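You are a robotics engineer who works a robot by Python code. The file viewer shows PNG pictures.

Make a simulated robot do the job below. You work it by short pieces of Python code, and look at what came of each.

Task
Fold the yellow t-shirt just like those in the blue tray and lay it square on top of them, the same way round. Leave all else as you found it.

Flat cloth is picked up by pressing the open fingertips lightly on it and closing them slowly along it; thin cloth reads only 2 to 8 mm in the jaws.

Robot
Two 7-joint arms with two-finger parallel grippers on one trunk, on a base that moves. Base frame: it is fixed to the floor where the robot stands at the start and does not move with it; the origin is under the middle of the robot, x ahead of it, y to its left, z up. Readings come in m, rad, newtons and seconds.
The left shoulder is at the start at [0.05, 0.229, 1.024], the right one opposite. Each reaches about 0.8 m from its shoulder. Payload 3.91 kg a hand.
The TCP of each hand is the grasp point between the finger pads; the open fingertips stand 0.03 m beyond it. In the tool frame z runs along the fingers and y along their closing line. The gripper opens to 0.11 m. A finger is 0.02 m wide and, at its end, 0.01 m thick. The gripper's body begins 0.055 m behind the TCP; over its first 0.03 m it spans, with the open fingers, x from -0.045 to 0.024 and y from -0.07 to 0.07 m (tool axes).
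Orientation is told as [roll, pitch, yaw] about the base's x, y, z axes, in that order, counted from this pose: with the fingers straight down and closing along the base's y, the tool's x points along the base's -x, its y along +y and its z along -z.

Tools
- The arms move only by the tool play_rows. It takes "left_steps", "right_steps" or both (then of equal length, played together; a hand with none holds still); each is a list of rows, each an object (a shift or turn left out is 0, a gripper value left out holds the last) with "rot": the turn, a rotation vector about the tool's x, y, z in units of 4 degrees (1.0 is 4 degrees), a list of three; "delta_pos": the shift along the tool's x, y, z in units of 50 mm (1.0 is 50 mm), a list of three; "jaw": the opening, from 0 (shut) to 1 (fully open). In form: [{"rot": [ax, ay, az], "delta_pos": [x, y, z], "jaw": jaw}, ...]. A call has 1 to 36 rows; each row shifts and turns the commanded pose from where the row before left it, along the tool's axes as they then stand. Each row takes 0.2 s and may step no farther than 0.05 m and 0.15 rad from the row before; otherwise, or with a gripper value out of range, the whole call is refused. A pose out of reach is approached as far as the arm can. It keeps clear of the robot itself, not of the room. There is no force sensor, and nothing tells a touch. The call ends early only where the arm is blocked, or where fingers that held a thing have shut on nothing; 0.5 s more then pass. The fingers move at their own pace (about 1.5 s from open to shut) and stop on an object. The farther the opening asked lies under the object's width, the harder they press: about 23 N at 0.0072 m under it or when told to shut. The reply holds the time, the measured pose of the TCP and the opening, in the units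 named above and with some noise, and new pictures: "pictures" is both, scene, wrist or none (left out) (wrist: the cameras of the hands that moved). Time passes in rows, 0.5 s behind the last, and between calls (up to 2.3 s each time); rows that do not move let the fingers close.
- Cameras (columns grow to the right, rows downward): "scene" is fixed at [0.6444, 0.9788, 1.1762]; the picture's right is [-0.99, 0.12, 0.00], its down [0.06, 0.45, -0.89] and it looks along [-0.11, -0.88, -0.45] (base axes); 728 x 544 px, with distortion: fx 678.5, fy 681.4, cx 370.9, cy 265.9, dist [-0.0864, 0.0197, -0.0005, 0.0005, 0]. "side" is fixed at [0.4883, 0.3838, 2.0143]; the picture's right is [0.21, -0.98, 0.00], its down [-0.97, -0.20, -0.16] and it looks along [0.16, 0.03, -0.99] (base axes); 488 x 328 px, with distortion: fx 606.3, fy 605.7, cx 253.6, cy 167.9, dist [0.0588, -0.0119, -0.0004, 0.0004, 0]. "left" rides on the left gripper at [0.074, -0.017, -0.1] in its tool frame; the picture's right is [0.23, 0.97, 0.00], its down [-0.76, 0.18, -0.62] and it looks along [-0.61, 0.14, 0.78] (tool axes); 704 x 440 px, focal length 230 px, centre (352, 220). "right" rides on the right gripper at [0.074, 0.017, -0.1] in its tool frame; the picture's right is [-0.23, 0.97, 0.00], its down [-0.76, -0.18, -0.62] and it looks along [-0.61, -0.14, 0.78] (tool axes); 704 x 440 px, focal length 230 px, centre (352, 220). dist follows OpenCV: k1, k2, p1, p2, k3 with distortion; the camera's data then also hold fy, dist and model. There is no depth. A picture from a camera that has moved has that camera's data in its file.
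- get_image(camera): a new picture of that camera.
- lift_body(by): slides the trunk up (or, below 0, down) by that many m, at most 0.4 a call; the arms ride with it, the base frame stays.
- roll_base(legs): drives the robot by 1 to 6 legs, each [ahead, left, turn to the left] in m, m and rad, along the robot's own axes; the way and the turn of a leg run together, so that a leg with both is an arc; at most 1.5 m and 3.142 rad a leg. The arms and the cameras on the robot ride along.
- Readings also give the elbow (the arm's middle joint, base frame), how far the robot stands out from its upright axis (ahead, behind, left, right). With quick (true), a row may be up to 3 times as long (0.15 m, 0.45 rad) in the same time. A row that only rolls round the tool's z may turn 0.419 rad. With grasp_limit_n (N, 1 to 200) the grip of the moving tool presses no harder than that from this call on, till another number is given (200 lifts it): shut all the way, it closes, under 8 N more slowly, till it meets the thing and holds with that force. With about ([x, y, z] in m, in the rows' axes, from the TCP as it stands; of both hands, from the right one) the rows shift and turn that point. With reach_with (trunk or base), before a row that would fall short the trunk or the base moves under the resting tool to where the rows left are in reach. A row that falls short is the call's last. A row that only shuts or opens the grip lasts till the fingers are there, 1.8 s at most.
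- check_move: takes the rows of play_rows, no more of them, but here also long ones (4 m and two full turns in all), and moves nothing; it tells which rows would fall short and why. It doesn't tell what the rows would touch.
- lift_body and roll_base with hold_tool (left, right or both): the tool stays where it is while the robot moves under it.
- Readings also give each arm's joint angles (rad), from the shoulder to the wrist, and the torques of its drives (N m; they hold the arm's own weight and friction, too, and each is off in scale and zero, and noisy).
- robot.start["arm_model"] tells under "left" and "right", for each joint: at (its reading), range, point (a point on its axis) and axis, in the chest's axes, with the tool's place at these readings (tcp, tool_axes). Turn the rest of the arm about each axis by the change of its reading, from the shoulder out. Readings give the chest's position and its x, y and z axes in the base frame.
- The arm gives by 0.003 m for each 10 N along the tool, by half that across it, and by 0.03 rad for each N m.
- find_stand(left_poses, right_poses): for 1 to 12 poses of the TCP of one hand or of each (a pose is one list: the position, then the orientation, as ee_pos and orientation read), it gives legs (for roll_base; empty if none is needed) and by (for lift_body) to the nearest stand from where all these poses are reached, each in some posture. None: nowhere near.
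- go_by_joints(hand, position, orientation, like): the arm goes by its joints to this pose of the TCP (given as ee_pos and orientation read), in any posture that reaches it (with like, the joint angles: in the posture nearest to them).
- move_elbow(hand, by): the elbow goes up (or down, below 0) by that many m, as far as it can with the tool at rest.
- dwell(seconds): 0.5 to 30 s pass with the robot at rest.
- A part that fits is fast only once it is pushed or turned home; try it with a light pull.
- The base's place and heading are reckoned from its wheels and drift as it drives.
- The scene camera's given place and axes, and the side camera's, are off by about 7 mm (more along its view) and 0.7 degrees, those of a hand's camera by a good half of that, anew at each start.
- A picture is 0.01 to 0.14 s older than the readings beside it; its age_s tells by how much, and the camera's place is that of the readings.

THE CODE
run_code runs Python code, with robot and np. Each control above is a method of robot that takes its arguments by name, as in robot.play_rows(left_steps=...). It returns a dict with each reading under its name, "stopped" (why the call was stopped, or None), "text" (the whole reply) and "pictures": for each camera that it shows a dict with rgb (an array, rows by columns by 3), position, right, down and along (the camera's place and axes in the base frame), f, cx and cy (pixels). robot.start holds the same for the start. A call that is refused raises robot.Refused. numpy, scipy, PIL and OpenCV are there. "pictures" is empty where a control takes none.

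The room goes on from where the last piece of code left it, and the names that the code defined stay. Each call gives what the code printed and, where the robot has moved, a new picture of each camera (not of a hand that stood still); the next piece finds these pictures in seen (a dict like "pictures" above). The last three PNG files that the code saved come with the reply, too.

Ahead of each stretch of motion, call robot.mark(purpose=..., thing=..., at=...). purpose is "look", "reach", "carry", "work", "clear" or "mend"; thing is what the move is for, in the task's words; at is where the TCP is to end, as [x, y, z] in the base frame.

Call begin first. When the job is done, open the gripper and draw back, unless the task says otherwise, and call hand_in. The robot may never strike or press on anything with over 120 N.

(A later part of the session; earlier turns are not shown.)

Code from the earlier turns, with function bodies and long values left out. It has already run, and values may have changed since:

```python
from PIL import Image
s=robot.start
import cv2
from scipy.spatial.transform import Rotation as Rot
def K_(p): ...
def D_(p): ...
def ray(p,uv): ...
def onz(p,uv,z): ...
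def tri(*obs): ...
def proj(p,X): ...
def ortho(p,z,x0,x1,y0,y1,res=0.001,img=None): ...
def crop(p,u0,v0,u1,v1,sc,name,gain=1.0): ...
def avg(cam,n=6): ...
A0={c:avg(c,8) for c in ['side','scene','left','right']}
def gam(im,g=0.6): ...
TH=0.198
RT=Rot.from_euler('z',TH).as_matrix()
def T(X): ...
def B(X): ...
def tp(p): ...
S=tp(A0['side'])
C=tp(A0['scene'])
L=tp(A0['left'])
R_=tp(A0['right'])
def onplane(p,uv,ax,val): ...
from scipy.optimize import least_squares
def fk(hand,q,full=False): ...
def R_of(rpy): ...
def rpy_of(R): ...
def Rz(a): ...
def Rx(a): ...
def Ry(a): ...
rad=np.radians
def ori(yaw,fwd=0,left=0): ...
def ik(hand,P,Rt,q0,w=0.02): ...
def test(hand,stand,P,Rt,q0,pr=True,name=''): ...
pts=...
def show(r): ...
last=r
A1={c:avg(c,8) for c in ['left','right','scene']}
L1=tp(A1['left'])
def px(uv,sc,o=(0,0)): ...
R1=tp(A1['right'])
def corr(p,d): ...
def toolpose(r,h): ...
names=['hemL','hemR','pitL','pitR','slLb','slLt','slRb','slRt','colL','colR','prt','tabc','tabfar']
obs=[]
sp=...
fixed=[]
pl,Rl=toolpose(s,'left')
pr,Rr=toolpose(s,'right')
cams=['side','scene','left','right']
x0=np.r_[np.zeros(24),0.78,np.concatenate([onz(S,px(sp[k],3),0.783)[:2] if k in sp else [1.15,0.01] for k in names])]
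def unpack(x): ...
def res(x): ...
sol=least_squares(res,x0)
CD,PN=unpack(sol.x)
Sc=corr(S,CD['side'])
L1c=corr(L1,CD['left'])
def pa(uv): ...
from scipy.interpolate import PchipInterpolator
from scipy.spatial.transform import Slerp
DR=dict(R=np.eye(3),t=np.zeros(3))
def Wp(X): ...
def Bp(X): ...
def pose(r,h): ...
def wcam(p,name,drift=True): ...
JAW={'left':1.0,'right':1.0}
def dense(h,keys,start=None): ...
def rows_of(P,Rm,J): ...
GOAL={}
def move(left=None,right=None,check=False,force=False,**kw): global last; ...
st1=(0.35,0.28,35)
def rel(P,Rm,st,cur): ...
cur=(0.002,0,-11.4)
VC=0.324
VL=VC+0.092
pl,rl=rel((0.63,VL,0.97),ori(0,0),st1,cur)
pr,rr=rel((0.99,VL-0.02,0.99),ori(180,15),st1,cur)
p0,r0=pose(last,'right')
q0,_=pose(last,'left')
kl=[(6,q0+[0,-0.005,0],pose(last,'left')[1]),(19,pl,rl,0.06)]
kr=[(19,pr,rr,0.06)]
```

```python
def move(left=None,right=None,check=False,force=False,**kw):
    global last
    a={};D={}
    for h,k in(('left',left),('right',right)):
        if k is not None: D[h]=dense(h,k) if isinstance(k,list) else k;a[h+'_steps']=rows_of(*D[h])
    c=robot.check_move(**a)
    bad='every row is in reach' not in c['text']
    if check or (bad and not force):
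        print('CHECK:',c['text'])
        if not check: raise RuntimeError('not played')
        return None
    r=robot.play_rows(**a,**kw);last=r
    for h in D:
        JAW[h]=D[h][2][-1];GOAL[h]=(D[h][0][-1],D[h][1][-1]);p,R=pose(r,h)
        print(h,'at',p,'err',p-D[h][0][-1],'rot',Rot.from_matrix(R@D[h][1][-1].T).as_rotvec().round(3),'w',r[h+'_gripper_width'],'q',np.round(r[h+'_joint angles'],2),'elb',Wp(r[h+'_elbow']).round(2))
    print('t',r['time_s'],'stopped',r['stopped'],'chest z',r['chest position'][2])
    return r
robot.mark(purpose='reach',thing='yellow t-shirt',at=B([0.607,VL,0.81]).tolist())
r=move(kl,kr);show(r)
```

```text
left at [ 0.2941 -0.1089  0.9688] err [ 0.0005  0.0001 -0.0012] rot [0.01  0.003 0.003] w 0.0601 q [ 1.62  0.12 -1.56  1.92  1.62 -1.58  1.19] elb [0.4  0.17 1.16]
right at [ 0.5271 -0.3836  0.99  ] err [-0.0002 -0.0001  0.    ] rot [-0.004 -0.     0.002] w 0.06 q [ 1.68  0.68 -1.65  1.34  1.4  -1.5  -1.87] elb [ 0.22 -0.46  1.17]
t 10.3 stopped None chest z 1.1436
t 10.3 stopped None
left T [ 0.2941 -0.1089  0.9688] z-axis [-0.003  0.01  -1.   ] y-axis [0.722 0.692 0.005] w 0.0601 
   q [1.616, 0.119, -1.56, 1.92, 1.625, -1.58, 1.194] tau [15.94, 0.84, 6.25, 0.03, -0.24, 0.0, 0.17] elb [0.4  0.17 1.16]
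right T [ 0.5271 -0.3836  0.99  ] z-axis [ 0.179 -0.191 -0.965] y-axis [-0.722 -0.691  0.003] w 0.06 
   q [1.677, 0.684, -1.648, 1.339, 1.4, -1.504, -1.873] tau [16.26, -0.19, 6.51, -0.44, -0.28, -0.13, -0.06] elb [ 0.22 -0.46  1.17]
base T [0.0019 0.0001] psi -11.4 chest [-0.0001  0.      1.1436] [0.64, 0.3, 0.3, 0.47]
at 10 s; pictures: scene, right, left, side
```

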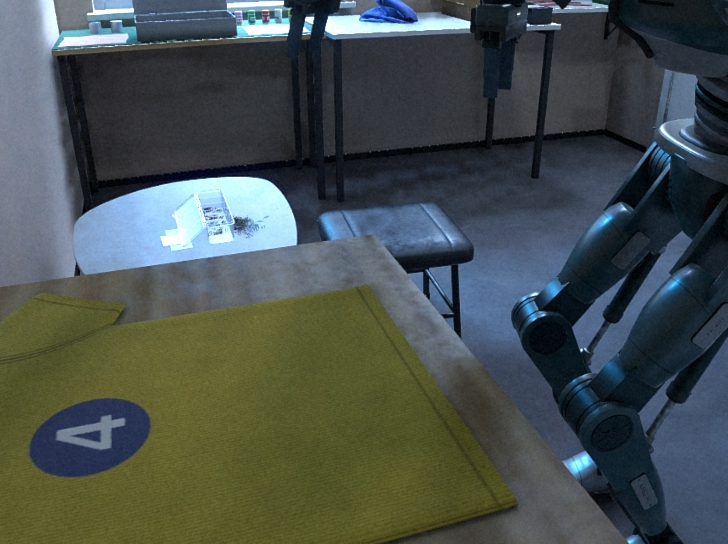

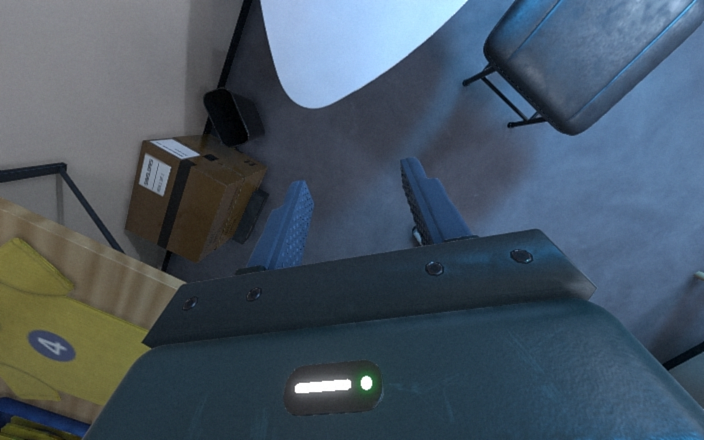

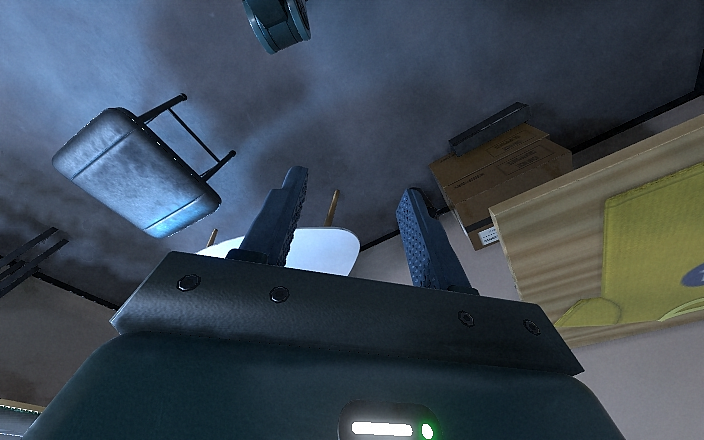

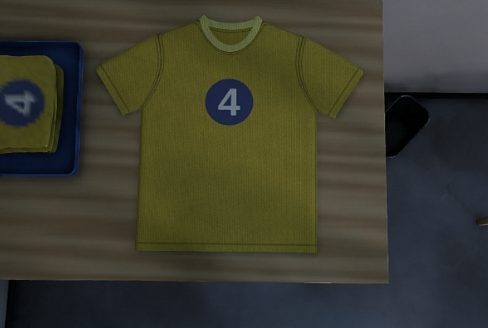

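```python
A2={c:avg(c,4) for c in ['left','right']}
R2=wcam(A2['right'],'right');L2=wcam(A2['left'],'left')
b0=onplane(R2,(63,168),0,1.135);print('bracket foot',b0,'strut',onplane(R2,(122,252),1,b0[1]))
def base(r):
    xy=r['robot x, y, heading'];p=Wp([xy[0],xy[1],0]);return p[0],p[1],np.degrees(xy[2]-TH+np.arctan2(DR['R'][1,0],DR['R'][0,0]))
def leg(cur,goal):
    D=(Rz(-rad(cur[2]))@np.array([goal[0]-cur[0],goal[1]-cur[1],0]))[:2];f=rad(goal[2]-cur[2])
    if abs(f)<1e-4: return [float(D[0]),float(D[1]),0.]
    V=np.array([[np.sin(f),-(1-np.cos(f))],[1-np.cos(f),np.sin(f)]])/f
    a=np.linalg.solve(V,D);return [float(a[0]),float(a[1]),float(f)]
lg=leg(base(last),(0.24,0.19,35));print(lg)
last=robot.roll_base(legs=[lg]);show(last)
```

```text
bracket foot [1.135  0.0661 0.5623] strut [0.8504 0.0661 0.7116]
[0.279504575923115, 0.14097917407189414, 0.8098652381980154]
t 13.1 stopped None
left T [0.524  0.3203 0.969 ] z-axis [-0.007  0.003 -1.   ] y-axis [0.023 1.    0.003] w 0.0601 
   q [1.616, 0.12, -1.559, 1.923, 1.623, -1.578, 1.196] tau [17.21, 0.63, 6.2, -0.12, -0.15, -0.07, 0.13] elb [0.4  0.59 1.16]
right T [0.8832 0.2898 0.9901] z-axis [ 0.262 -0.01  -0.965] y-axis [-0.029 -1.     0.003] w 0.06 
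   q [1.677, 0.684, -1.648, 1.34, 1.398, -1.504, -1.869] tau [16.19, -1.05, 6.49, -0.17, -0.34, -0.04, -0.17] elb [0.72 0.01 1.17]
base T [0.2393 0.1898] psi 33.46 chest [0.2388 0.1907 1.1436] [0.64, 0.3, 0.3, 0.47]
at 13 s; pictures: scene, right, left, side
```

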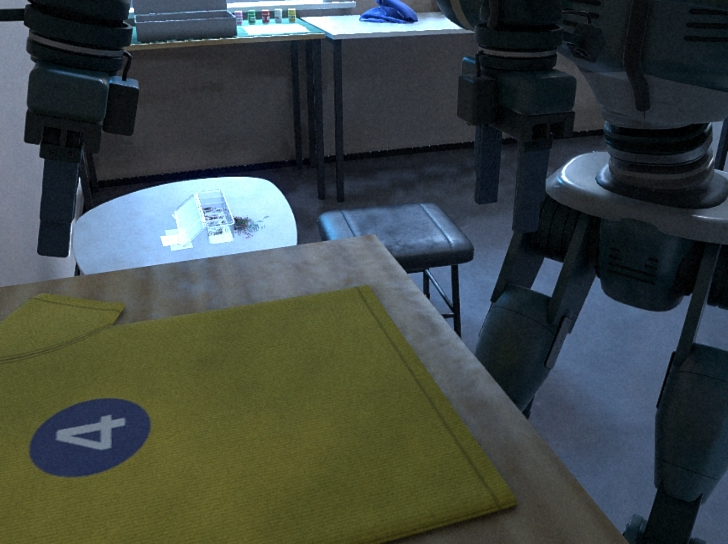

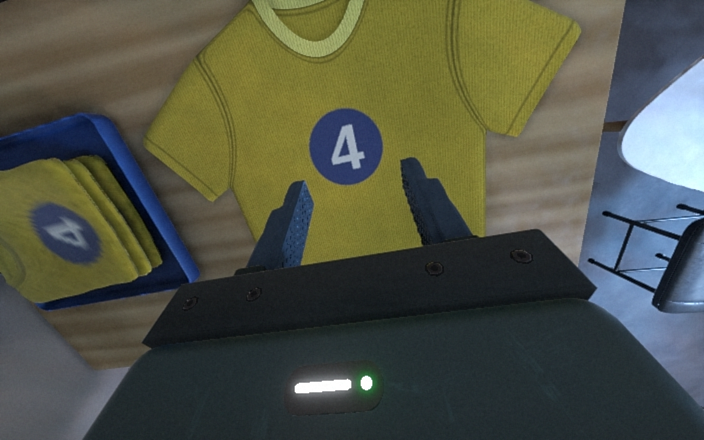

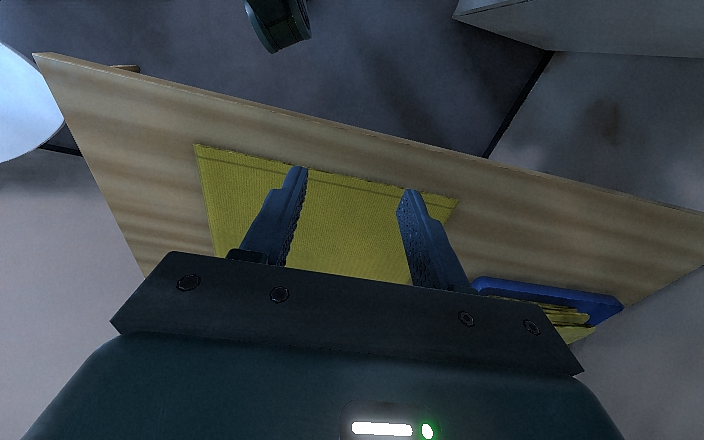

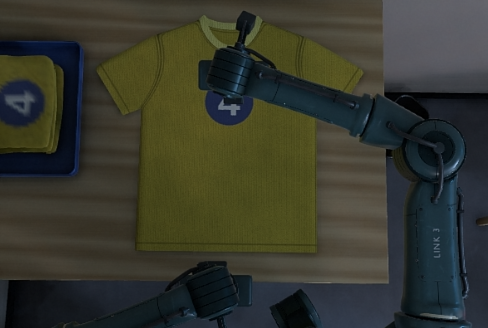

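```python
A3={c:avg(c,6) for c in ['left','right','scene']};r3=last
R3=wcam(A3['right'],'right');L3=wcam(A3['left'],'left');C3=wcam(A3['scene'],'scene')
def legpt(uv,yrel):
    u,v,psi=base(last);n=np.array([-np.sin(rad(psi)),np.cos(rad(psi)),0]);o,d=ray(C3,uv)
    t=(yrel-(o-[u,v,0])@n)/(d@n);return o+t*d
for uv in [(514,235),(495,290),(478,350),(547,185)]: print(legpt(uv,-0.18))
for k,uv in dict(prt=(346,146),slRt=(581,29),slRb=(517,137),slLt=(144,143),slLb=(213,201)).items(): print(k,onz(R3,uv,0.78)-PN[k])
for k,uv in dict(hemR=(194,144),hemL=(460,200)).items(): print(k,onz(L3,uv,0.78)-PN[k])
Image.fromarray(gam(ortho(R3,0.837,0.7,1.05,0.6,1.05,0.0005),0.7)).save('c.png')
last=robot.roll_base(legs=[leg(base(last),(0.35,0.28,35))]);show(last)
```

```text
[0.3211 0.0281 0.7592]
[0.3587 0.0529 0.686 ]
[0.3892 0.0731 0.599 ]
[ 0.2363 -0.0279  0.8085]
prt [-0.0058 -0.0175  0.0001]
slRt [-0.0186 -0.0134  0.0001]
slRb [-0.0173 -0.0124  0.0001]
slLt [ 0.0029 -0.0213  0.0001]
slLb [-0.0016 -0.0157  0.0001]
hemR [-0.0012 -0.012   0.0001]
hemL [ 0.0084 -0.0092  0.0001]
t 14.7 stopped None
left T [0.6307 0.4178 0.9687] z-axis [-0.007  0.003 -1.   ] y-axis [-0.002  1.     0.003] w 0.0601 
   q [1.616, 0.12, -1.559, 1.923, 1.623, -1.578, 1.196] tau [17.27, 0.32, 6.22, -0.15, -0.16, -0.08, 0.14] elb [0.5  0.69 1.16]
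right T [0.9905 0.3964 0.99  ] z-axis [ 0.262 -0.004 -0.965] y-axis [-0.003 -1.     0.003] w 0.06 
   q [1.677, 0.684, -1.648, 1.34, 1.398, -1.504, -1.869] tau [16.44, -0.9, 5.98, -0.02, -0.36, -0.07, -0.11] elb [0.83 0.12 1.17]
base T [0.3483 0.2805] psi 34.95 chest [0.3487 0.2807 1.1436] [0.64, 0.3, 0.3, 0.47]
at 15 s; pictures: scene, right, left, side, c.png
```

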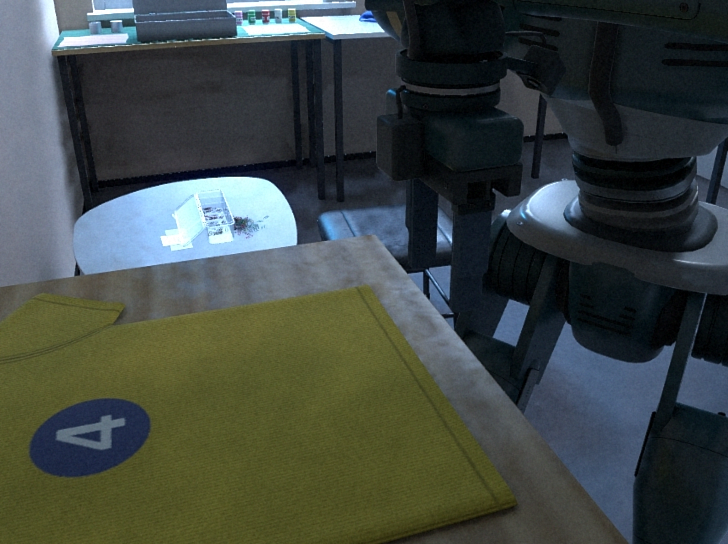

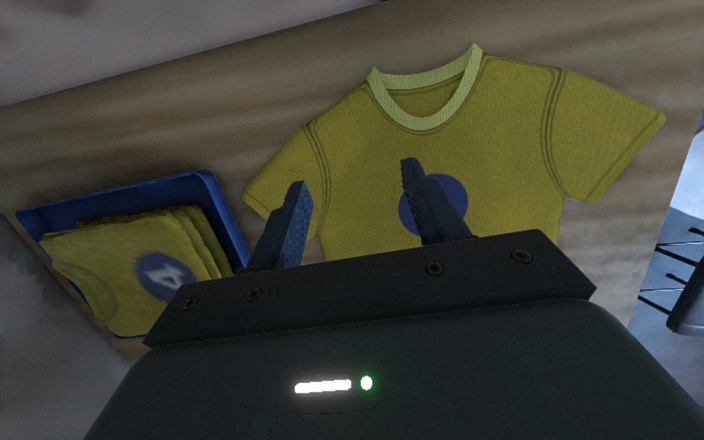

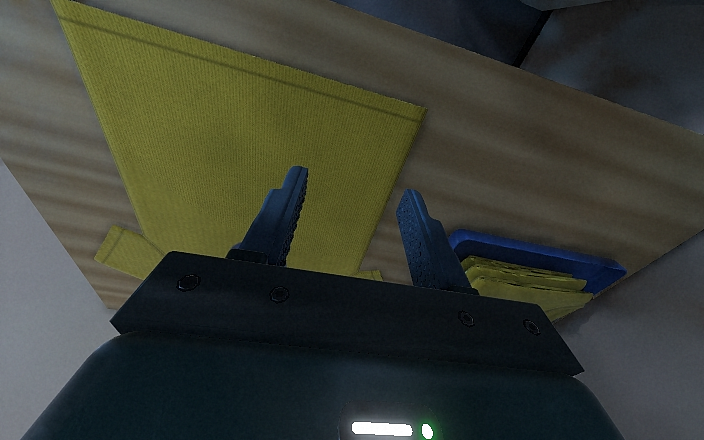

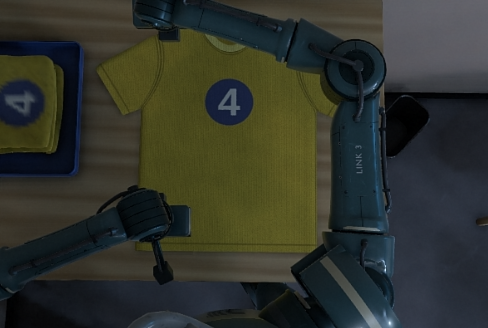

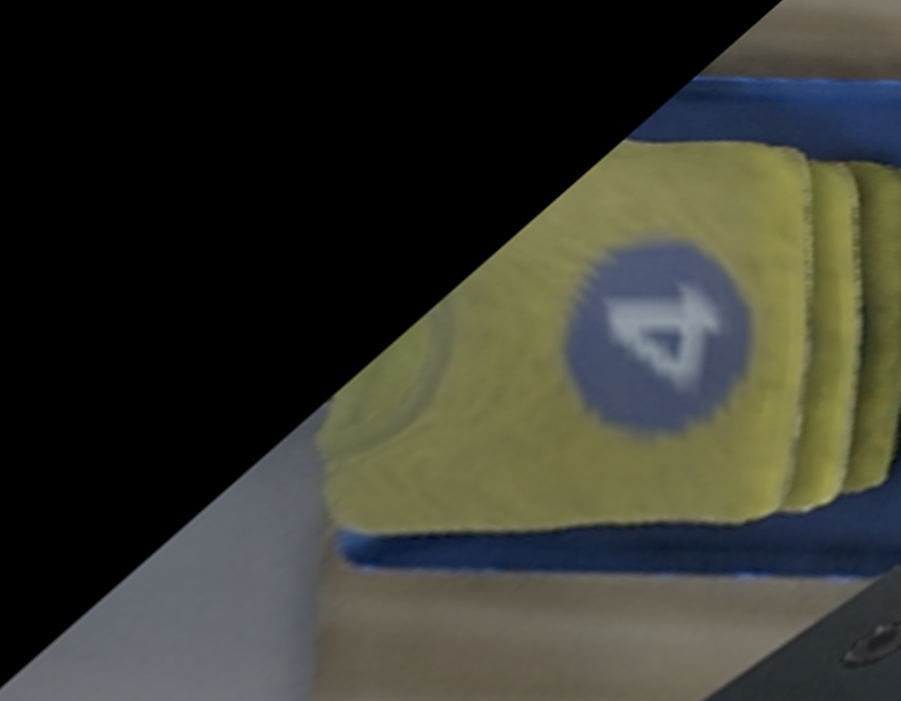

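```python
A4={c:avg(c,6) for c in ['left','right','scene','side']};r4=last
Image.fromarray(gam(A4['right']['f32'],0.7)).resize((1408,880),Image.BICUBIC).save('a.png')
Image.fromarray(gam(A4['left']['f32'],0.7)).resize((1408,880),Image.BICUBIC).save('b.png')
Image.fromarray(gam(A3['right']['f32'],0.7)).resize((1408,880),Image.BICUBIC).save('c.png')
```

```text
at 15 s; pictures: a.png, b.png, c.png
```

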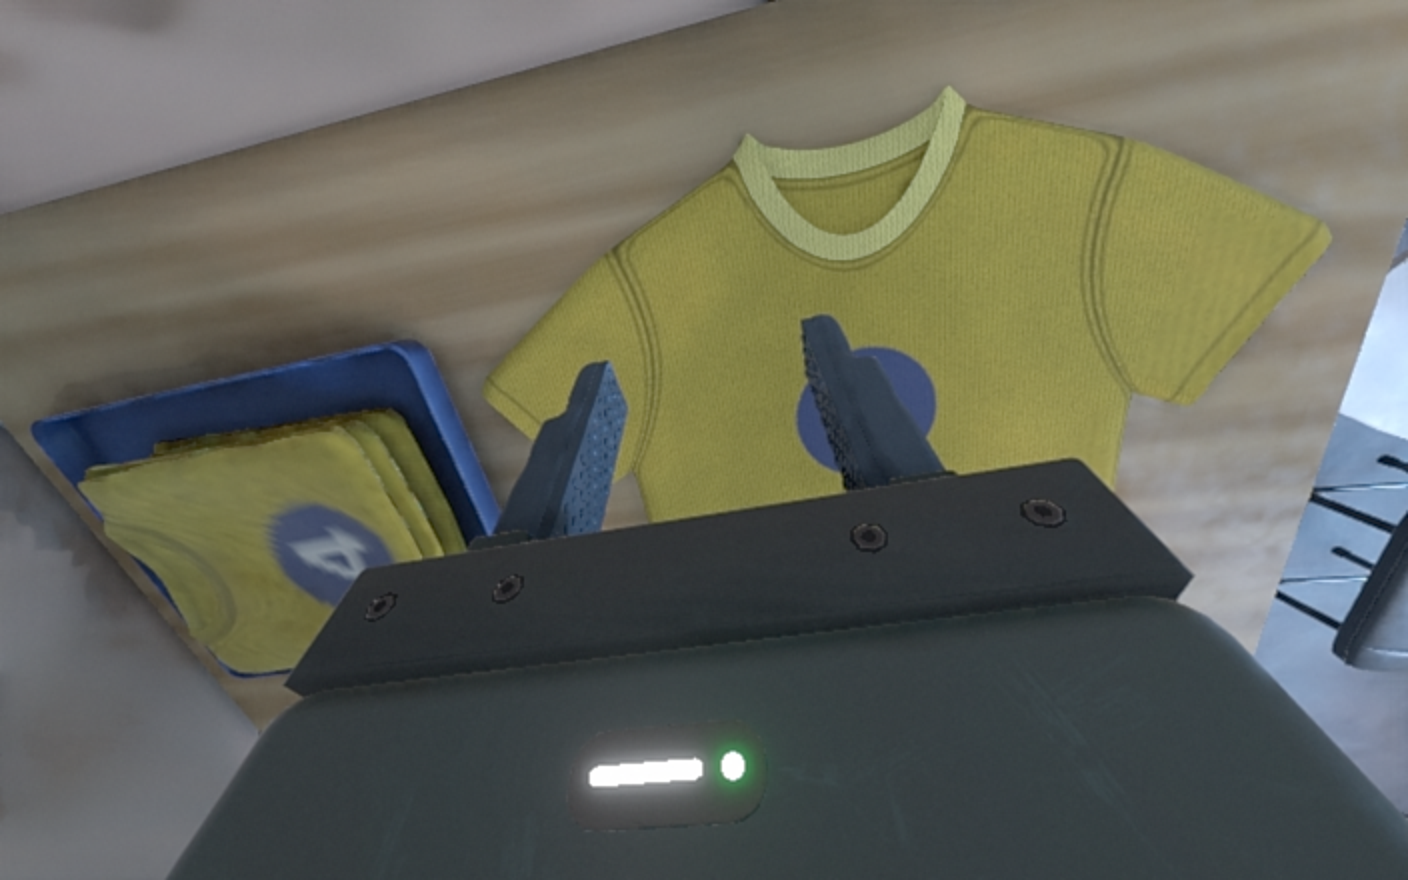

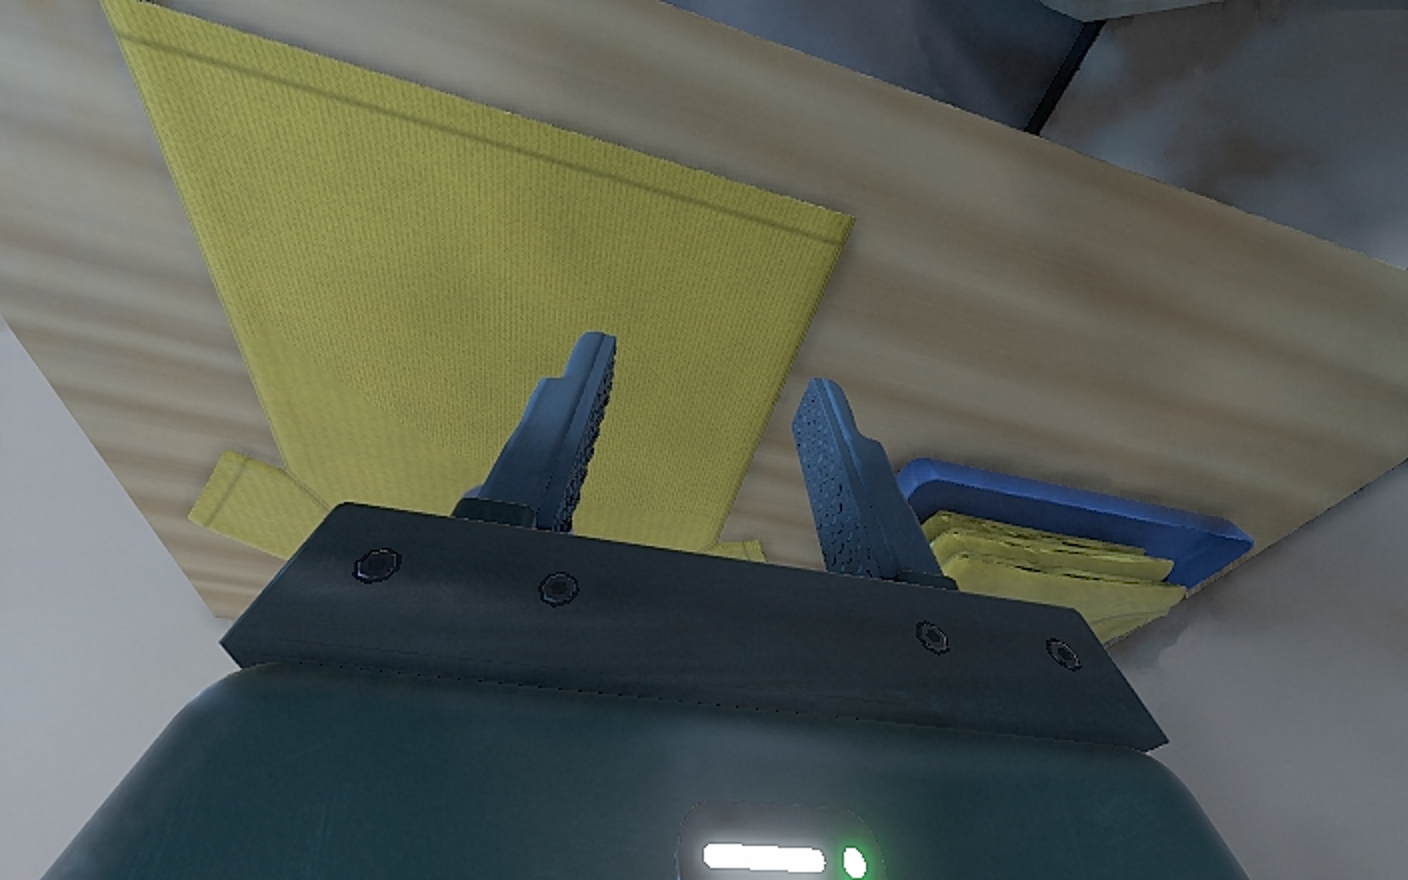

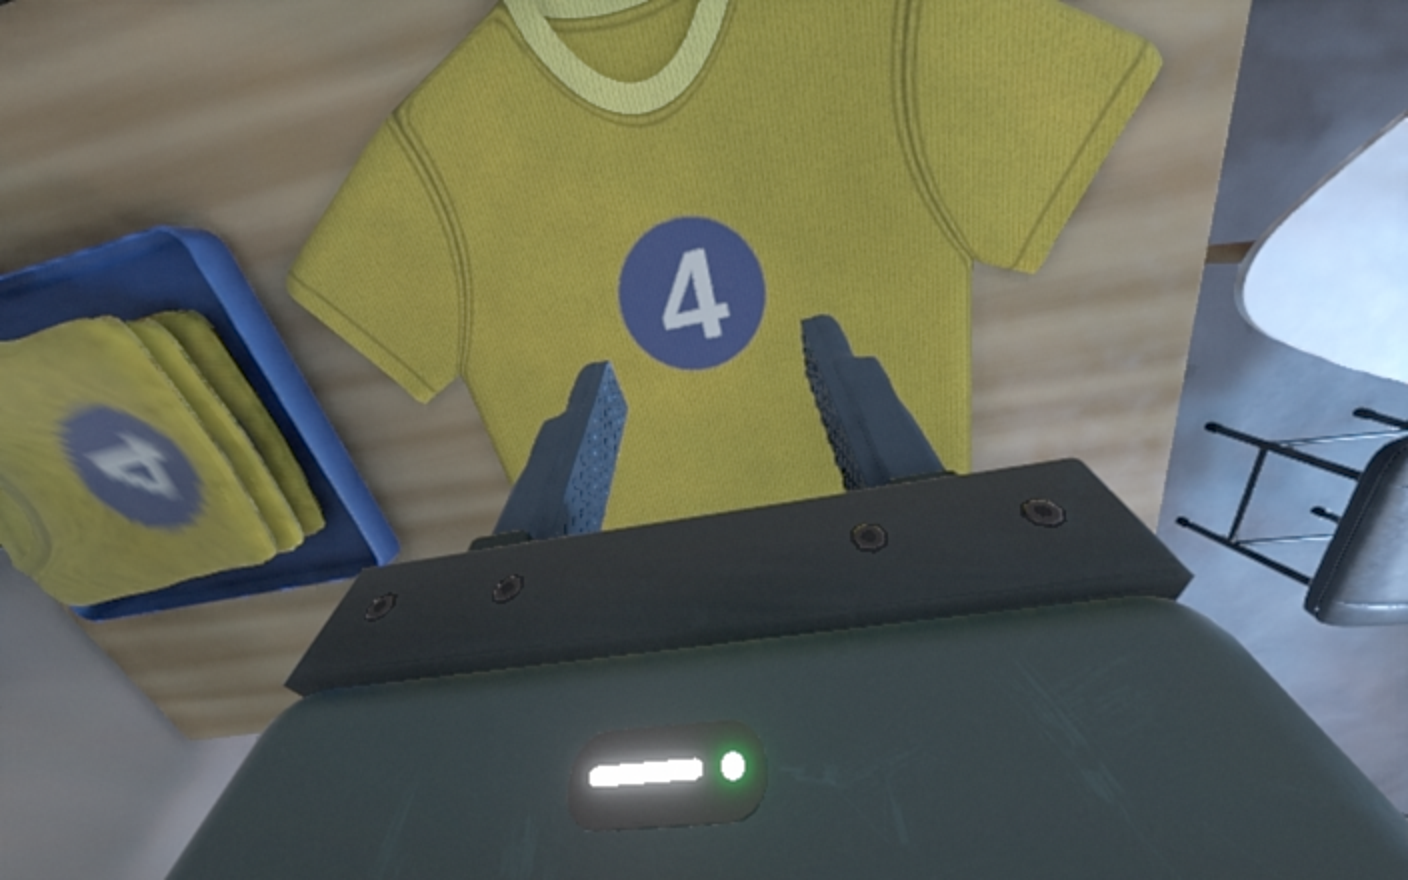

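```python
def drifted(p,d):
    q=dict(p);M=Rz(d[2]);q['position']=M@p['position']+[d[0],d[1],0]
    for k in('right','down','along'): q[k]=M@p[k]
    return q
obs2=[(c,p,k,uv,sg,None) for c,p,k,uv,sg in obs]
for k,uv in dict(colL=(747,133),colR=(950,86),slRt=(1333,236),slRb=(1190,405),pitR=(1131,395),slLt=(484,394),pitL=(636,473)).items(): obs2.append(('right',tp(A4['right']),k,px(uv,2),0.8,1))
for k,uv in dict(hemL=(856,218),slRb=(226,450),slRt=(188,516),pitR=(286,470),slLb=(759,541),pitL=(718,543),tabfar=(217,616)).items(): obs2.append(('left',tp(A4['left']),k,px(uv,2),0.8,1))
for k,uv in dict(prt=(692,293),slRt=(1164,58),slRb=(1033,275),pitR=(972,262),slLt=(287,288),slLb=(426,403),pitL=(463,376)).items(): obs2.append(('right',tp(A3['right']),k,px(uv,2),0.8,0))
for k,uv in dict(hemR=(194,144),hemL=(460,200)).items(): obs2.append(('left',tp(A3['left']),k,uv,1.2,0))
p4l,R4l=toolpose(r4,'left');p4r,R4r=toolpose(r4,'right')
fixed2=list(fixed)
for loc,uv in [((0.009,-0.03,0.03),(608,362)),((-0.009,-0.03,0.03),(627,408)),((0.009,0.03,0.03),(803,321))]: fixed2.append(('right',tp(A4['right']),p4r+R4r@np.array(loc),px(uv,2),1.5))
for loc,uv in [((0.009,0.03,0.03),(812,379)),((-0.009,0.03,0.03),(793,425)),((0.009,-0.03,0.03),(615,337))]: fixed2.append(('left',tp(A4['left']),p4l+R4l@np.array(loc),px(uv,2),1.5))
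n0=len(sol.x)
def res2(x):
    d,Pn=unpack(x);o=[];dr=x[n0:].reshape(2,3)
    for c,p,k,uv,sg,g in obs2:
        q=corr(p,d[c])
        if g is not None:q=drifted(q,dr[g])
        o+=list((proj(q,Pn[k])[0]-uv)/sg)
    for c,p,X,uv,sg in fixed2: o+=list((proj(corr(p,d[c]),X)[0]-uv)/sg)
    for c in cams:
        k=1 if c in('side','scene') else 0.55
        o+=list(d[c][:3]/(k*np.array([0.004,0.004,0.007])))+list(d[c][3:]/(k*0.008))
    o+=list((dr[1]-dr[0])/[0.005,0.005,0.008])
    return np.array(o)
sol2=least_squares(res2,np.r_[sol.x,np.zeros(6)],loss='soft_l1');CD,PN=unpack(sol2.x);dr=sol2.x[n0:].reshape(2,3)
print('z',sol2.x[24],'cost',sol2.cost,len(sol2.fun));print(CD,dr)
for k,v in PN.items(): print(k,v)
print(np.round(sol2.fun,1))
DR=dict(R=Rz(dr[1][2]),t=np.array([dr[1][0],dr[1][1],0]))
Sc=corr(S,CD['side']);R3=drifted(corr(tp(A3['right']),CD['right']),dr[0]);R4=wcam(A4['right'],'right');L4=wcam(A4['left'],'left');L1c=corr(L1,CD['left'])
print('stack print',tri((Sc,px((148,513),7,(0,30))),(L1c,pa((882,243))),(R3,px((131,466),2))))
print('far collar corner',tri((R4,px((79,486),2)),(L1c,pa((685,122)))))
print('near collar corner',tri((R3,px((65,602),2)),(L1c,pa((135,330))),(L4,px((1186,592),2))))
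a=gam(ortho(R4,0.837,0.72,1.04,0.62,1.0,0.0006),0.7);b=gam(ortho(R3,0.837,0.72,1.04,0.62,1.0,0.0006),0.7);c=gam(ortho(Sc,0.837,0.72,1.04,0.62,1.0,0.0006),0.7);d=gam(ortho(L1c,0.837,0.72,1.04,0.62,1.0,0.0006),0.7)
def grid(im,u1,v1,res,step=0.05):
    im=im.copy()
    for u in np.arange(np.floor(u1/step)*step,u1-im.shape[0]*res,-step):
        y=int(round((u1-u)/res));im[y:y+1,::4]=255;cv2.putText(im,'%.2f'%u,(2,y-2),0,0.4,(255,80,80),1)
    for v in np.arange(np.floor(v1/step)*step,v1-im.shape[1]*res,-step):
        x=int(round((v1-v)/res));im[::4,x:x+1]=255;cv2.putText(im,'%.2f'%v,(x+2,12),0,0.4,(255,80,80),1)
    return im
a,b,c,d=[grid(i,1.04,1.0,0.0006) for i in(a,b,c,d)]
Image.fromarray(np.vstack([np.hstack([a,b]),np.hstack([c,d])])).save('a.png')
print(pose(last,'left'),pose(last,'right'),base(last))
```

```text
z 0.7797112175833893 cost 61.45342301921133 175
{'side': array([ 0.0025, -0.    ,  0.0123, -0.0043,  0.0062, -0.0024]), 'scene': array([ 0.0058, -0.0028,  0.0209,  0.0003,  0.0103, -0.0027]), 'left': array([-0.0013, -0.0047,  0.0031,  0.0139,  0.0014,  0.0045]), 'right': array([-0.0016,  0.0004,  0.0018, -0.0035,  0.006 ,  0.0052])} [[ 0.006  -0.0106  0.0313]
 [ 0.0072 -0.0111  0.0307]]
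hemL [0.5871 0.5037 0.7827]
hemR [0.5856 0.1439 0.7827]
pitL [0.8741 0.5048 0.7827]
pitR [0.8742 0.1439 0.7827]
slLb [0.861  0.5415 0.7827]
slLt [0.9582 0.6017 0.7827]
slRb [0.8606 0.1056 0.7827]
slRt [0.958  0.0452 0.7827]
colL [1.0814 0.3822 0.7827]
colR [1.0805 0.2658 0.7827]
prt [0.8937 0.3244 0.7827]
tabc [0.5271 0.0033 0.7797]
tabfar [1.1297 0.0089 0.7797]
[ 0.1 -0.6  0.7 -0.1  0.6  0.9 -0.3 -0.2 -0.3  0.  -0.  -0.5  0.2  0.3
  0.1  3.9 -0.4 -0.3 -1.   0.7  0.  -1.2  0.1 -0.1 -2.2  0.1  0.3  0.2
 -0.5  0.1  2.1  1.7 -0.3 -0.3  0.6 -0.4  0.2 -0.9 -1.  -1.3  0.4 -1.3
  0.1 -0.4 -0.3 -0.3  0.3  0.5  0.3 -1.3 -0.1  0.4 -0.5  0.5 -0.9 -1.9
 -0.2  1.2  1.7  0.6  3.1  1.5 -2.8  2.   0.1  0.3  2.8  2.9  1.5  0.9
 -1.3  0.2  2.5  2.   0.1  0.5  2.  -0.3 -0.5 -0.1 -1.7 -1.2 -0.  -0.5
  0.4 -0.1  0.2 -0.6 -0.3 -0.1  0.6 -1.7 -0.   1.4  0.6 -0.3  0.7 -0.8
  0.2 -0.5 -0.7 -0.  -0.5  1.2  0.5  0.   1.3 -2.5  0.2  0.4 -0.2  1.1
 -0.1 -0.7 -0.7  0.   0.9 -0.7 -0.   0.3 -0.1 -0.2 -0.1 -0.3  0.1  0.6
 -0.3  0.3 -1.5  2.2 -1.   0.3 -0.4  0.5 -0.2  0.6  0.2 -0.8  0.1 -0.9
 -1.5 -1.  -0.5  0.1 -0.7 -0.1  1.3  0.9  0.6 -0.   1.8 -0.5  0.8 -0.3
  1.5 -0.7  3.   0.   1.3 -0.3 -0.6 -2.1  0.8  3.2  0.3  1.  -0.7  0.2
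  0.5 -0.8  1.4  1.2  0.2 -0.1 -0.1]
stack print (array([0.8695, 0.7313, 0.8379]), [0.0018, 0.0021, 0.0016])
far collar corner (array([0.9586, 0.8892, 0.8386]), [0.0002, 0.0002])
near collar corner (array([0.7732, 0.8833, 0.8386]), [0.0007, 0.0007, 0.001])
(array([0.6247, 0.4259, 0.9687]), array([[-0.9994, -0.0327, -0.0071],
       [-0.0327,  0.9995,  0.0028],
       [ 0.007 ,  0.003 , -1.    ]])) (array([0.985 , 0.4156, 0.99  ]), array([[ 0.9647,  0.0276,  0.2619],
       [ 0.0273, -0.9996,  0.0044],
       [ 0.2619,  0.0029, -0.9651]])) (np.float64(0.3466580060628568), np.float64(0.2799370138648744), np.float64(36.71226673082743))
at 15 s; pictures: a.png
```

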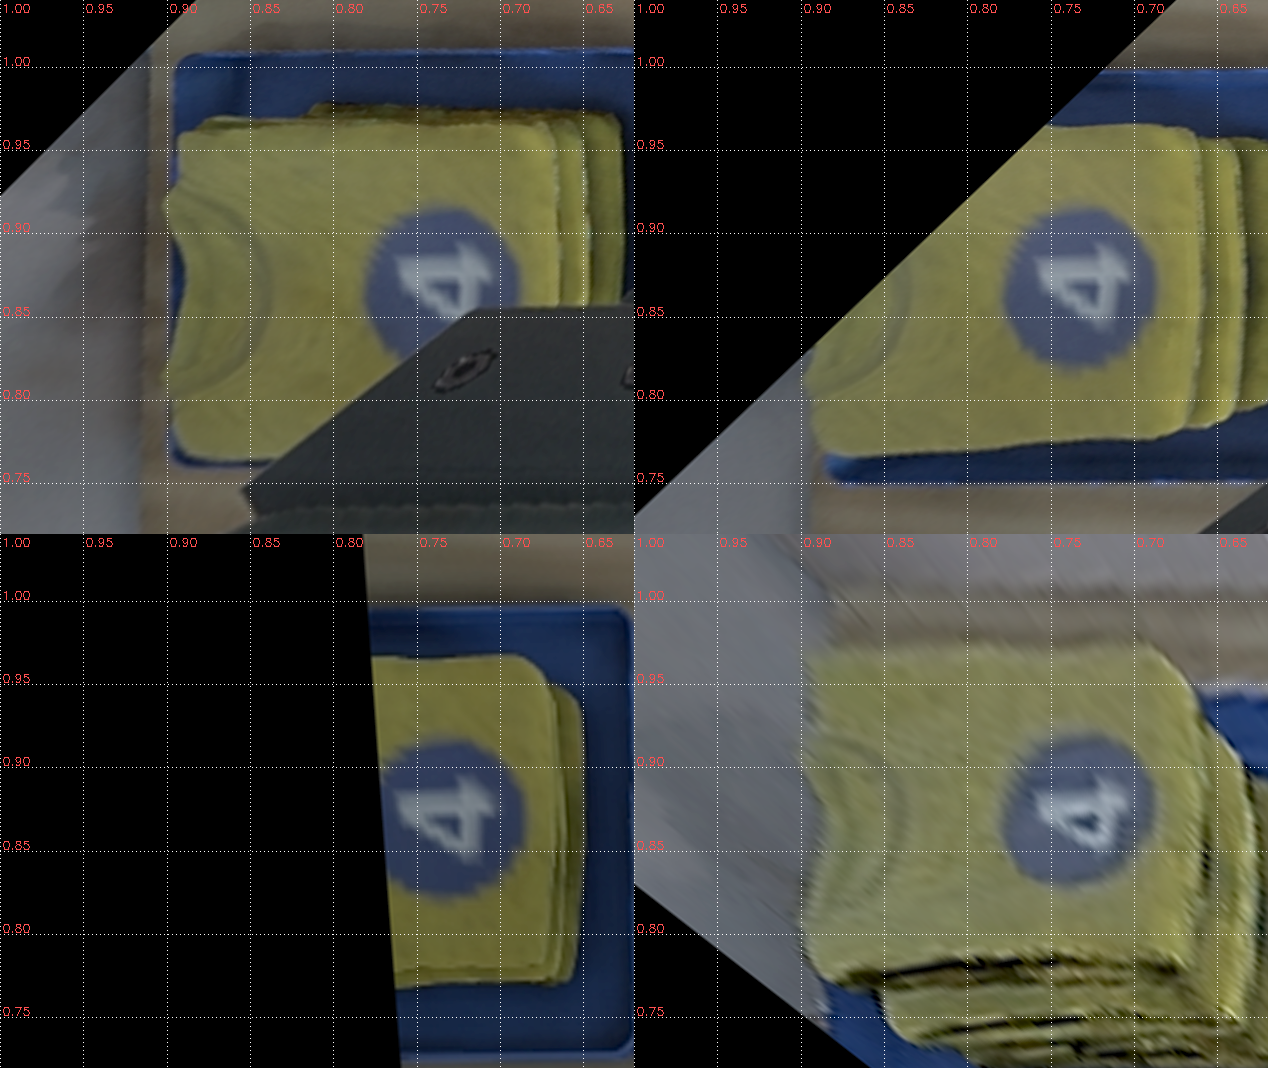

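```python
ZT=0.779
VC=0.324;VL=VC+0.093
def tcp_for(tip,Rm): return np.array(tip,float)-0.03*Rm[:,2]
RL=ori(0,0);RR=ori(180,12)
gl=tcp_for((0.607,VL,0.797),RL);gr=tcp_for((1.034,VL,0.799),RR)
robot.mark(purpose='reach',thing='yellow t-shirt',at=Bp(gl-[0,0,0.015]).tolist())
pl,_=pose(last,'left');pr,_=pose(last,'right')
r=move([(4,gl+[0.003,0,0.04],RL),(7,gl,RL)],[(4,gr+[-0.003,0,0.045],RR),(7,gr,RR)]);show(r)
A5={c:avg(c,4) for c in ['left','right','scene']};r5=last
L5=wcam(A5['left'],'left');R5=wcam(A5['right'],'right')
```

```text
left at [0.6074 0.4169 0.8274] err [ 0.0004 -0.0001  0.0004] rot [ 0.002  0.002 -0.003] w 0.0601 q [ 1.39  0.1  -1.83  1.9   1.3  -1.37  1.21] elb [0.49 0.68 1.08]
right at [1.0281 0.4173 0.8287] err [0.0004 0.0003 0.0004] rot [0.002 0.    0.003] w 0.06 q [ 1.39  0.54 -1.7   0.93  1.38 -1.21 -2.04] elb [0.83 0.18 1.09]
t 16.6 stopped None chest z 1.1435
t 16.6 stopped None
left T [0.6131 0.4094 0.8274] z-axis [-0.002  0.002 -1.   ] y-axis [0.034 0.999 0.002] w 0.0601 
   q [1.389, 0.099, -1.834, 1.904, 1.304, -1.374, 1.213] tau [15.92, -0.34, 6.02, 1.62, -0.16, -0.1, 0.18] elb [0.5  0.68 1.08]
right T [1.0337 0.3968 0.8287] z-axis [ 0.207 -0.004 -0.978] y-axis [-0.028 -1.    -0.002] w 0.06 
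   q [1.393, 0.536, -1.695, 0.934, 1.381, -1.208, -2.037] tau [17.75, 0.47, 4.71, 0.19, -0.29, 0.02, -0.04] elb [0.83 0.16 1.09]
base T [0.3487 0.2808] psi 34.95 chest [0.3488 0.2808 1.1435] [0.68, 0.3, 0.3, 0.43]
at 17 s; pictures: scene, right, left, side
```

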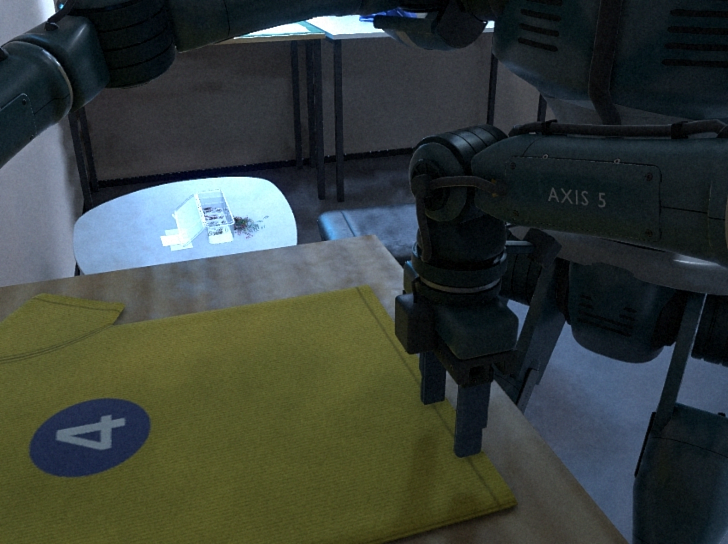

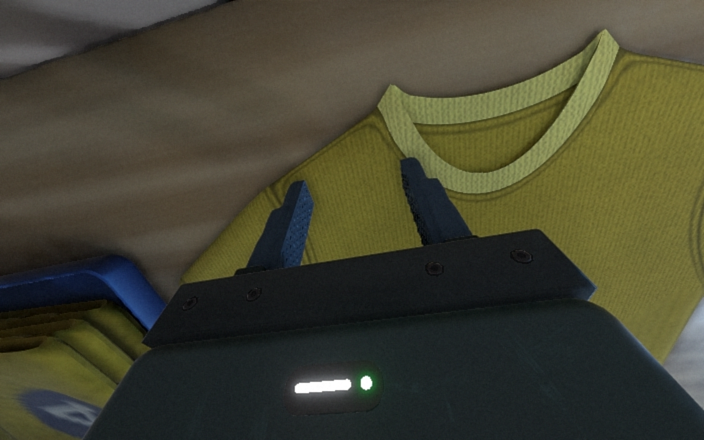

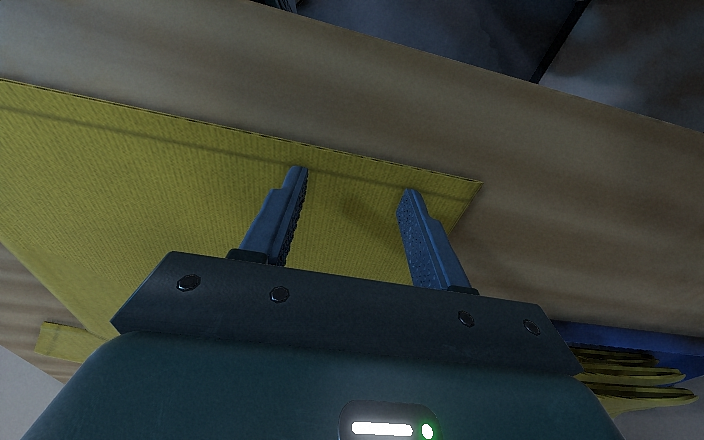

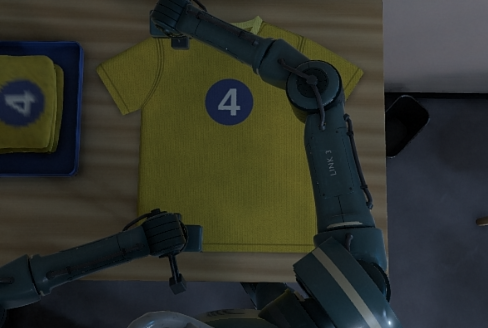

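```python
print('colL',tri((R4,px((747,133),2)),(R5,(390.5,84))),'colR',tri((R4,px((950,86),2)),(R5,(605,28.5))))
print('hemL',tri((L4,px((856,218),2)),(L5,(483,182.5))))
for z in (0.779,0.782,0.785): print(z,onz(R5,(390.5,84),z),onz(R5,(605,28.5),z),onz(L5,(483,182.5),z))
a=grid(gam(ortho(R5,0.782,0.96,1.14,0.24,0.54,0.0004),0.7),1.14,0.54,0.0004,0.02);b=grid(gam(ortho(L5,0.782,0.52,0.70,0.24,0.54,0.0004),0.7),0.70,0.54,0.0004,0.02)
Image.fromarray(np.vstack([a[:450,:750],b[:450,:750]])).save('a.png')
Image.fromarray(gam(A5['left']['f32'][120:240,260:520],0.7)).resize((260*5,600),Image.BICUBIC).save('b.png')
```

```text
colL (array([1.0843, 0.3817, 0.7668]), [0.0006, 0.0006]) colR (array([1.083 , 0.2627, 0.7719]), [0.0006, 0.0006])
hemL (array([0.5877, 0.5029, 0.7843]), [0.0009, 0.0009])
0.779 [1.0836 0.3836 0.779 ] [1.0834 0.2683 0.779 ] [0.5904 0.5063 0.779 ]
0.782 [1.0835 0.384  0.782 ] [1.0833 0.2708 0.782 ] [0.5893 0.504  0.782 ]
0.785 [1.0834 0.3843 0.785 ] [1.0831 0.2732 0.785 ] [0.5881 0.5017 0.785 ]
at 17 s; pictures: a.png, b.png
```

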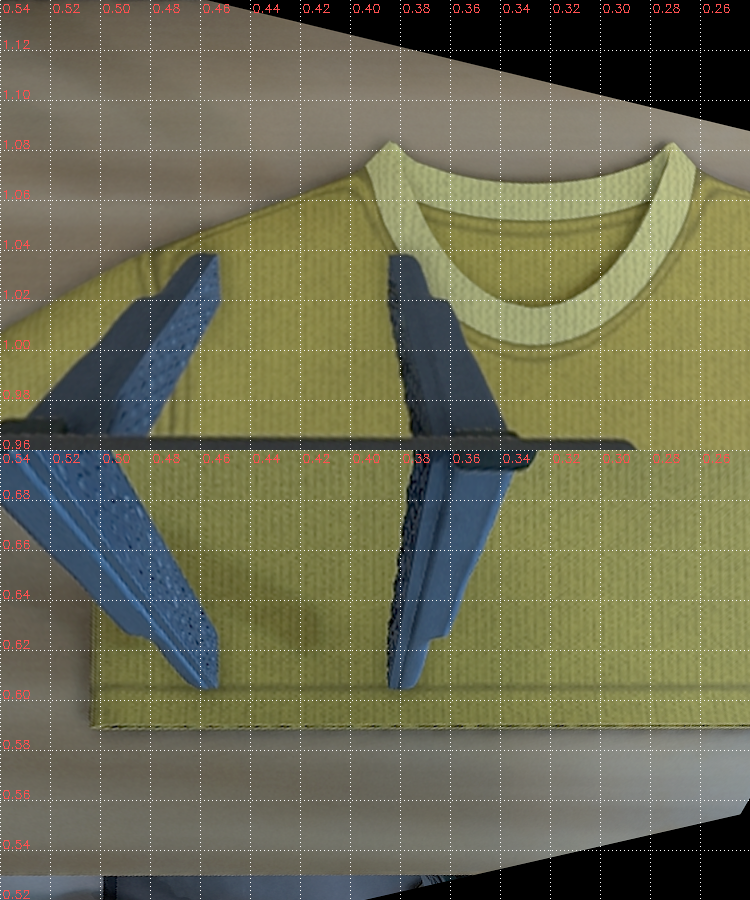

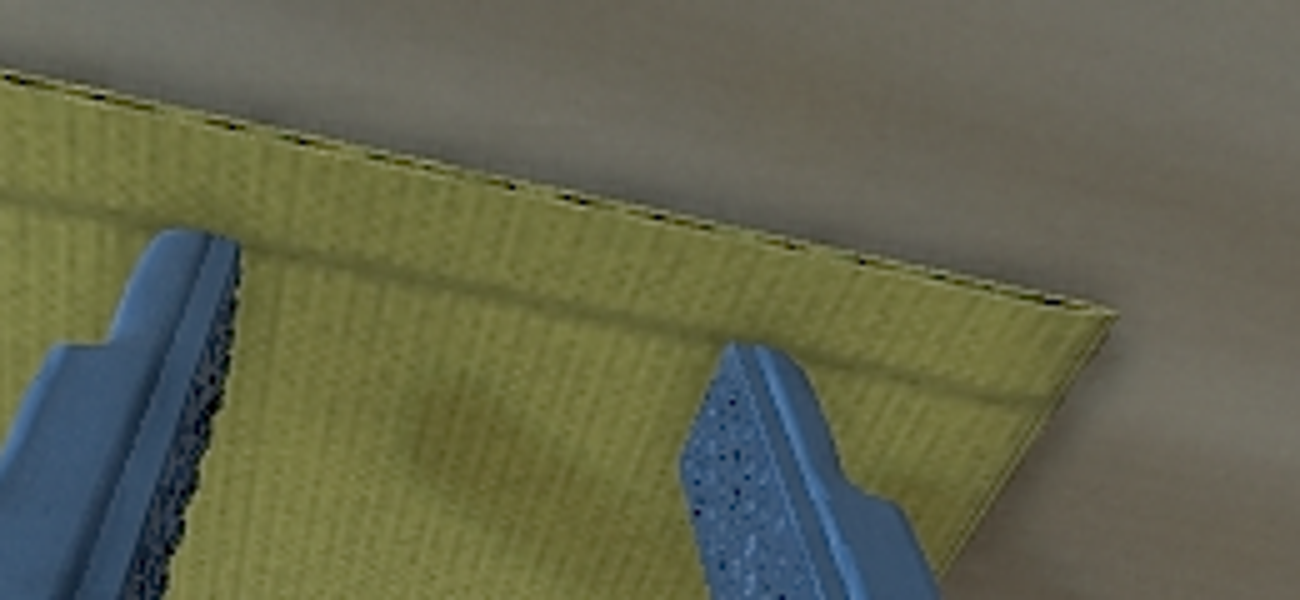

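```python
def jac(h,q):
    P,Rt=fk(h,q);J=np.zeros((6,7))
    for i in range(7):
        d=np.array(q,float);d[i]+=1e-5;P2,R2=fk(h,d);J[:3,i]=(P2-P)/1e-5;J[3:,i]=Rot.from_matrix(R2@Rt.T).as_rotvec()/1e-5
    return J
def fest(h,r,ref):
    J=jac(h,r[h+'_joint angles'])[:3];dt=np.array(r[h+'_joint torques'])-np.array(ref[h+'_joint torques'])
    return -np.linalg.lstsq(J.T,dt,rcond=None)[0]
def nudge(dl=None,dr=None,n=1,**kw):
    global last
    a={}
    for h,d in(('left',dl),('right',dr)):
        if d is None: continue
        Rm=pose(last,h)[1];a[h+'_steps']=[dict(delta_pos=(Rm.T@np.array(d,float)/0.05/n).tolist())]*n
        GOAL[h]=(GOAL[h][0]+d,GOAL[h][1])
    last=robot.play_rows(**a,**kw);return last
def lag(ref=None):
    for h in('left','right'):
        p,Rm=pose(last,h);print(h,p,'lag',p-GOAL[h][0],'rot',Rot.from_matrix(Rm@GOAL[h][1].T).as_rotvec().round(3),'w',last[h+'_gripper_width'],'F',None if ref is None else fest(h,last,ref).round(1),last['stopped'])
nudge([-0.001,0,-0.013],[0.003,0.002,-0.015],2);lag(r5);ref=last
done={'left':False,'right':False};lag0={h:(pose(r5,h)[0]-[gl,gr][i])[2] for i,h in enumerate(done)}
for it in range(5):
    for h in done: done[h]=done[h] or (pose(last,h)[0]-GOAL[h][0])[2]-lag0[h]>0.0012
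    if all(done.values()): break
    nudge(*[None if done[h] else [0,0,-0.0025] for h in('left','right')]);lag(ref)
```

```text
left [0.6065 0.4171 0.8154] lag [0.0005 0.0001 0.0014] rot [ 0.002  0.002 -0.003] w 0.0601 F [0.  0.8 4.4] None
right [1.0305 0.4191 0.814 ] lag [-0.0003  0.0001  0.0007] rot [0.002 0.    0.003] w 0.06 F [-0.3  0.1  1.7] None
left [0.6062 0.417  0.8146] lag [0.0002 0.     0.0031] rot [ 0.002 -0.    -0.003] w 0.0601 F [0.1 1.1 6.1] None
right [1.0305 0.419  0.8132] lag [-0.0003  0.      0.0024] rot [ 0.002 -0.002  0.001] w 0.06 F [-1.8 -0.2  4.9] None
at 18 s; pictures: scene, right, left, side
```

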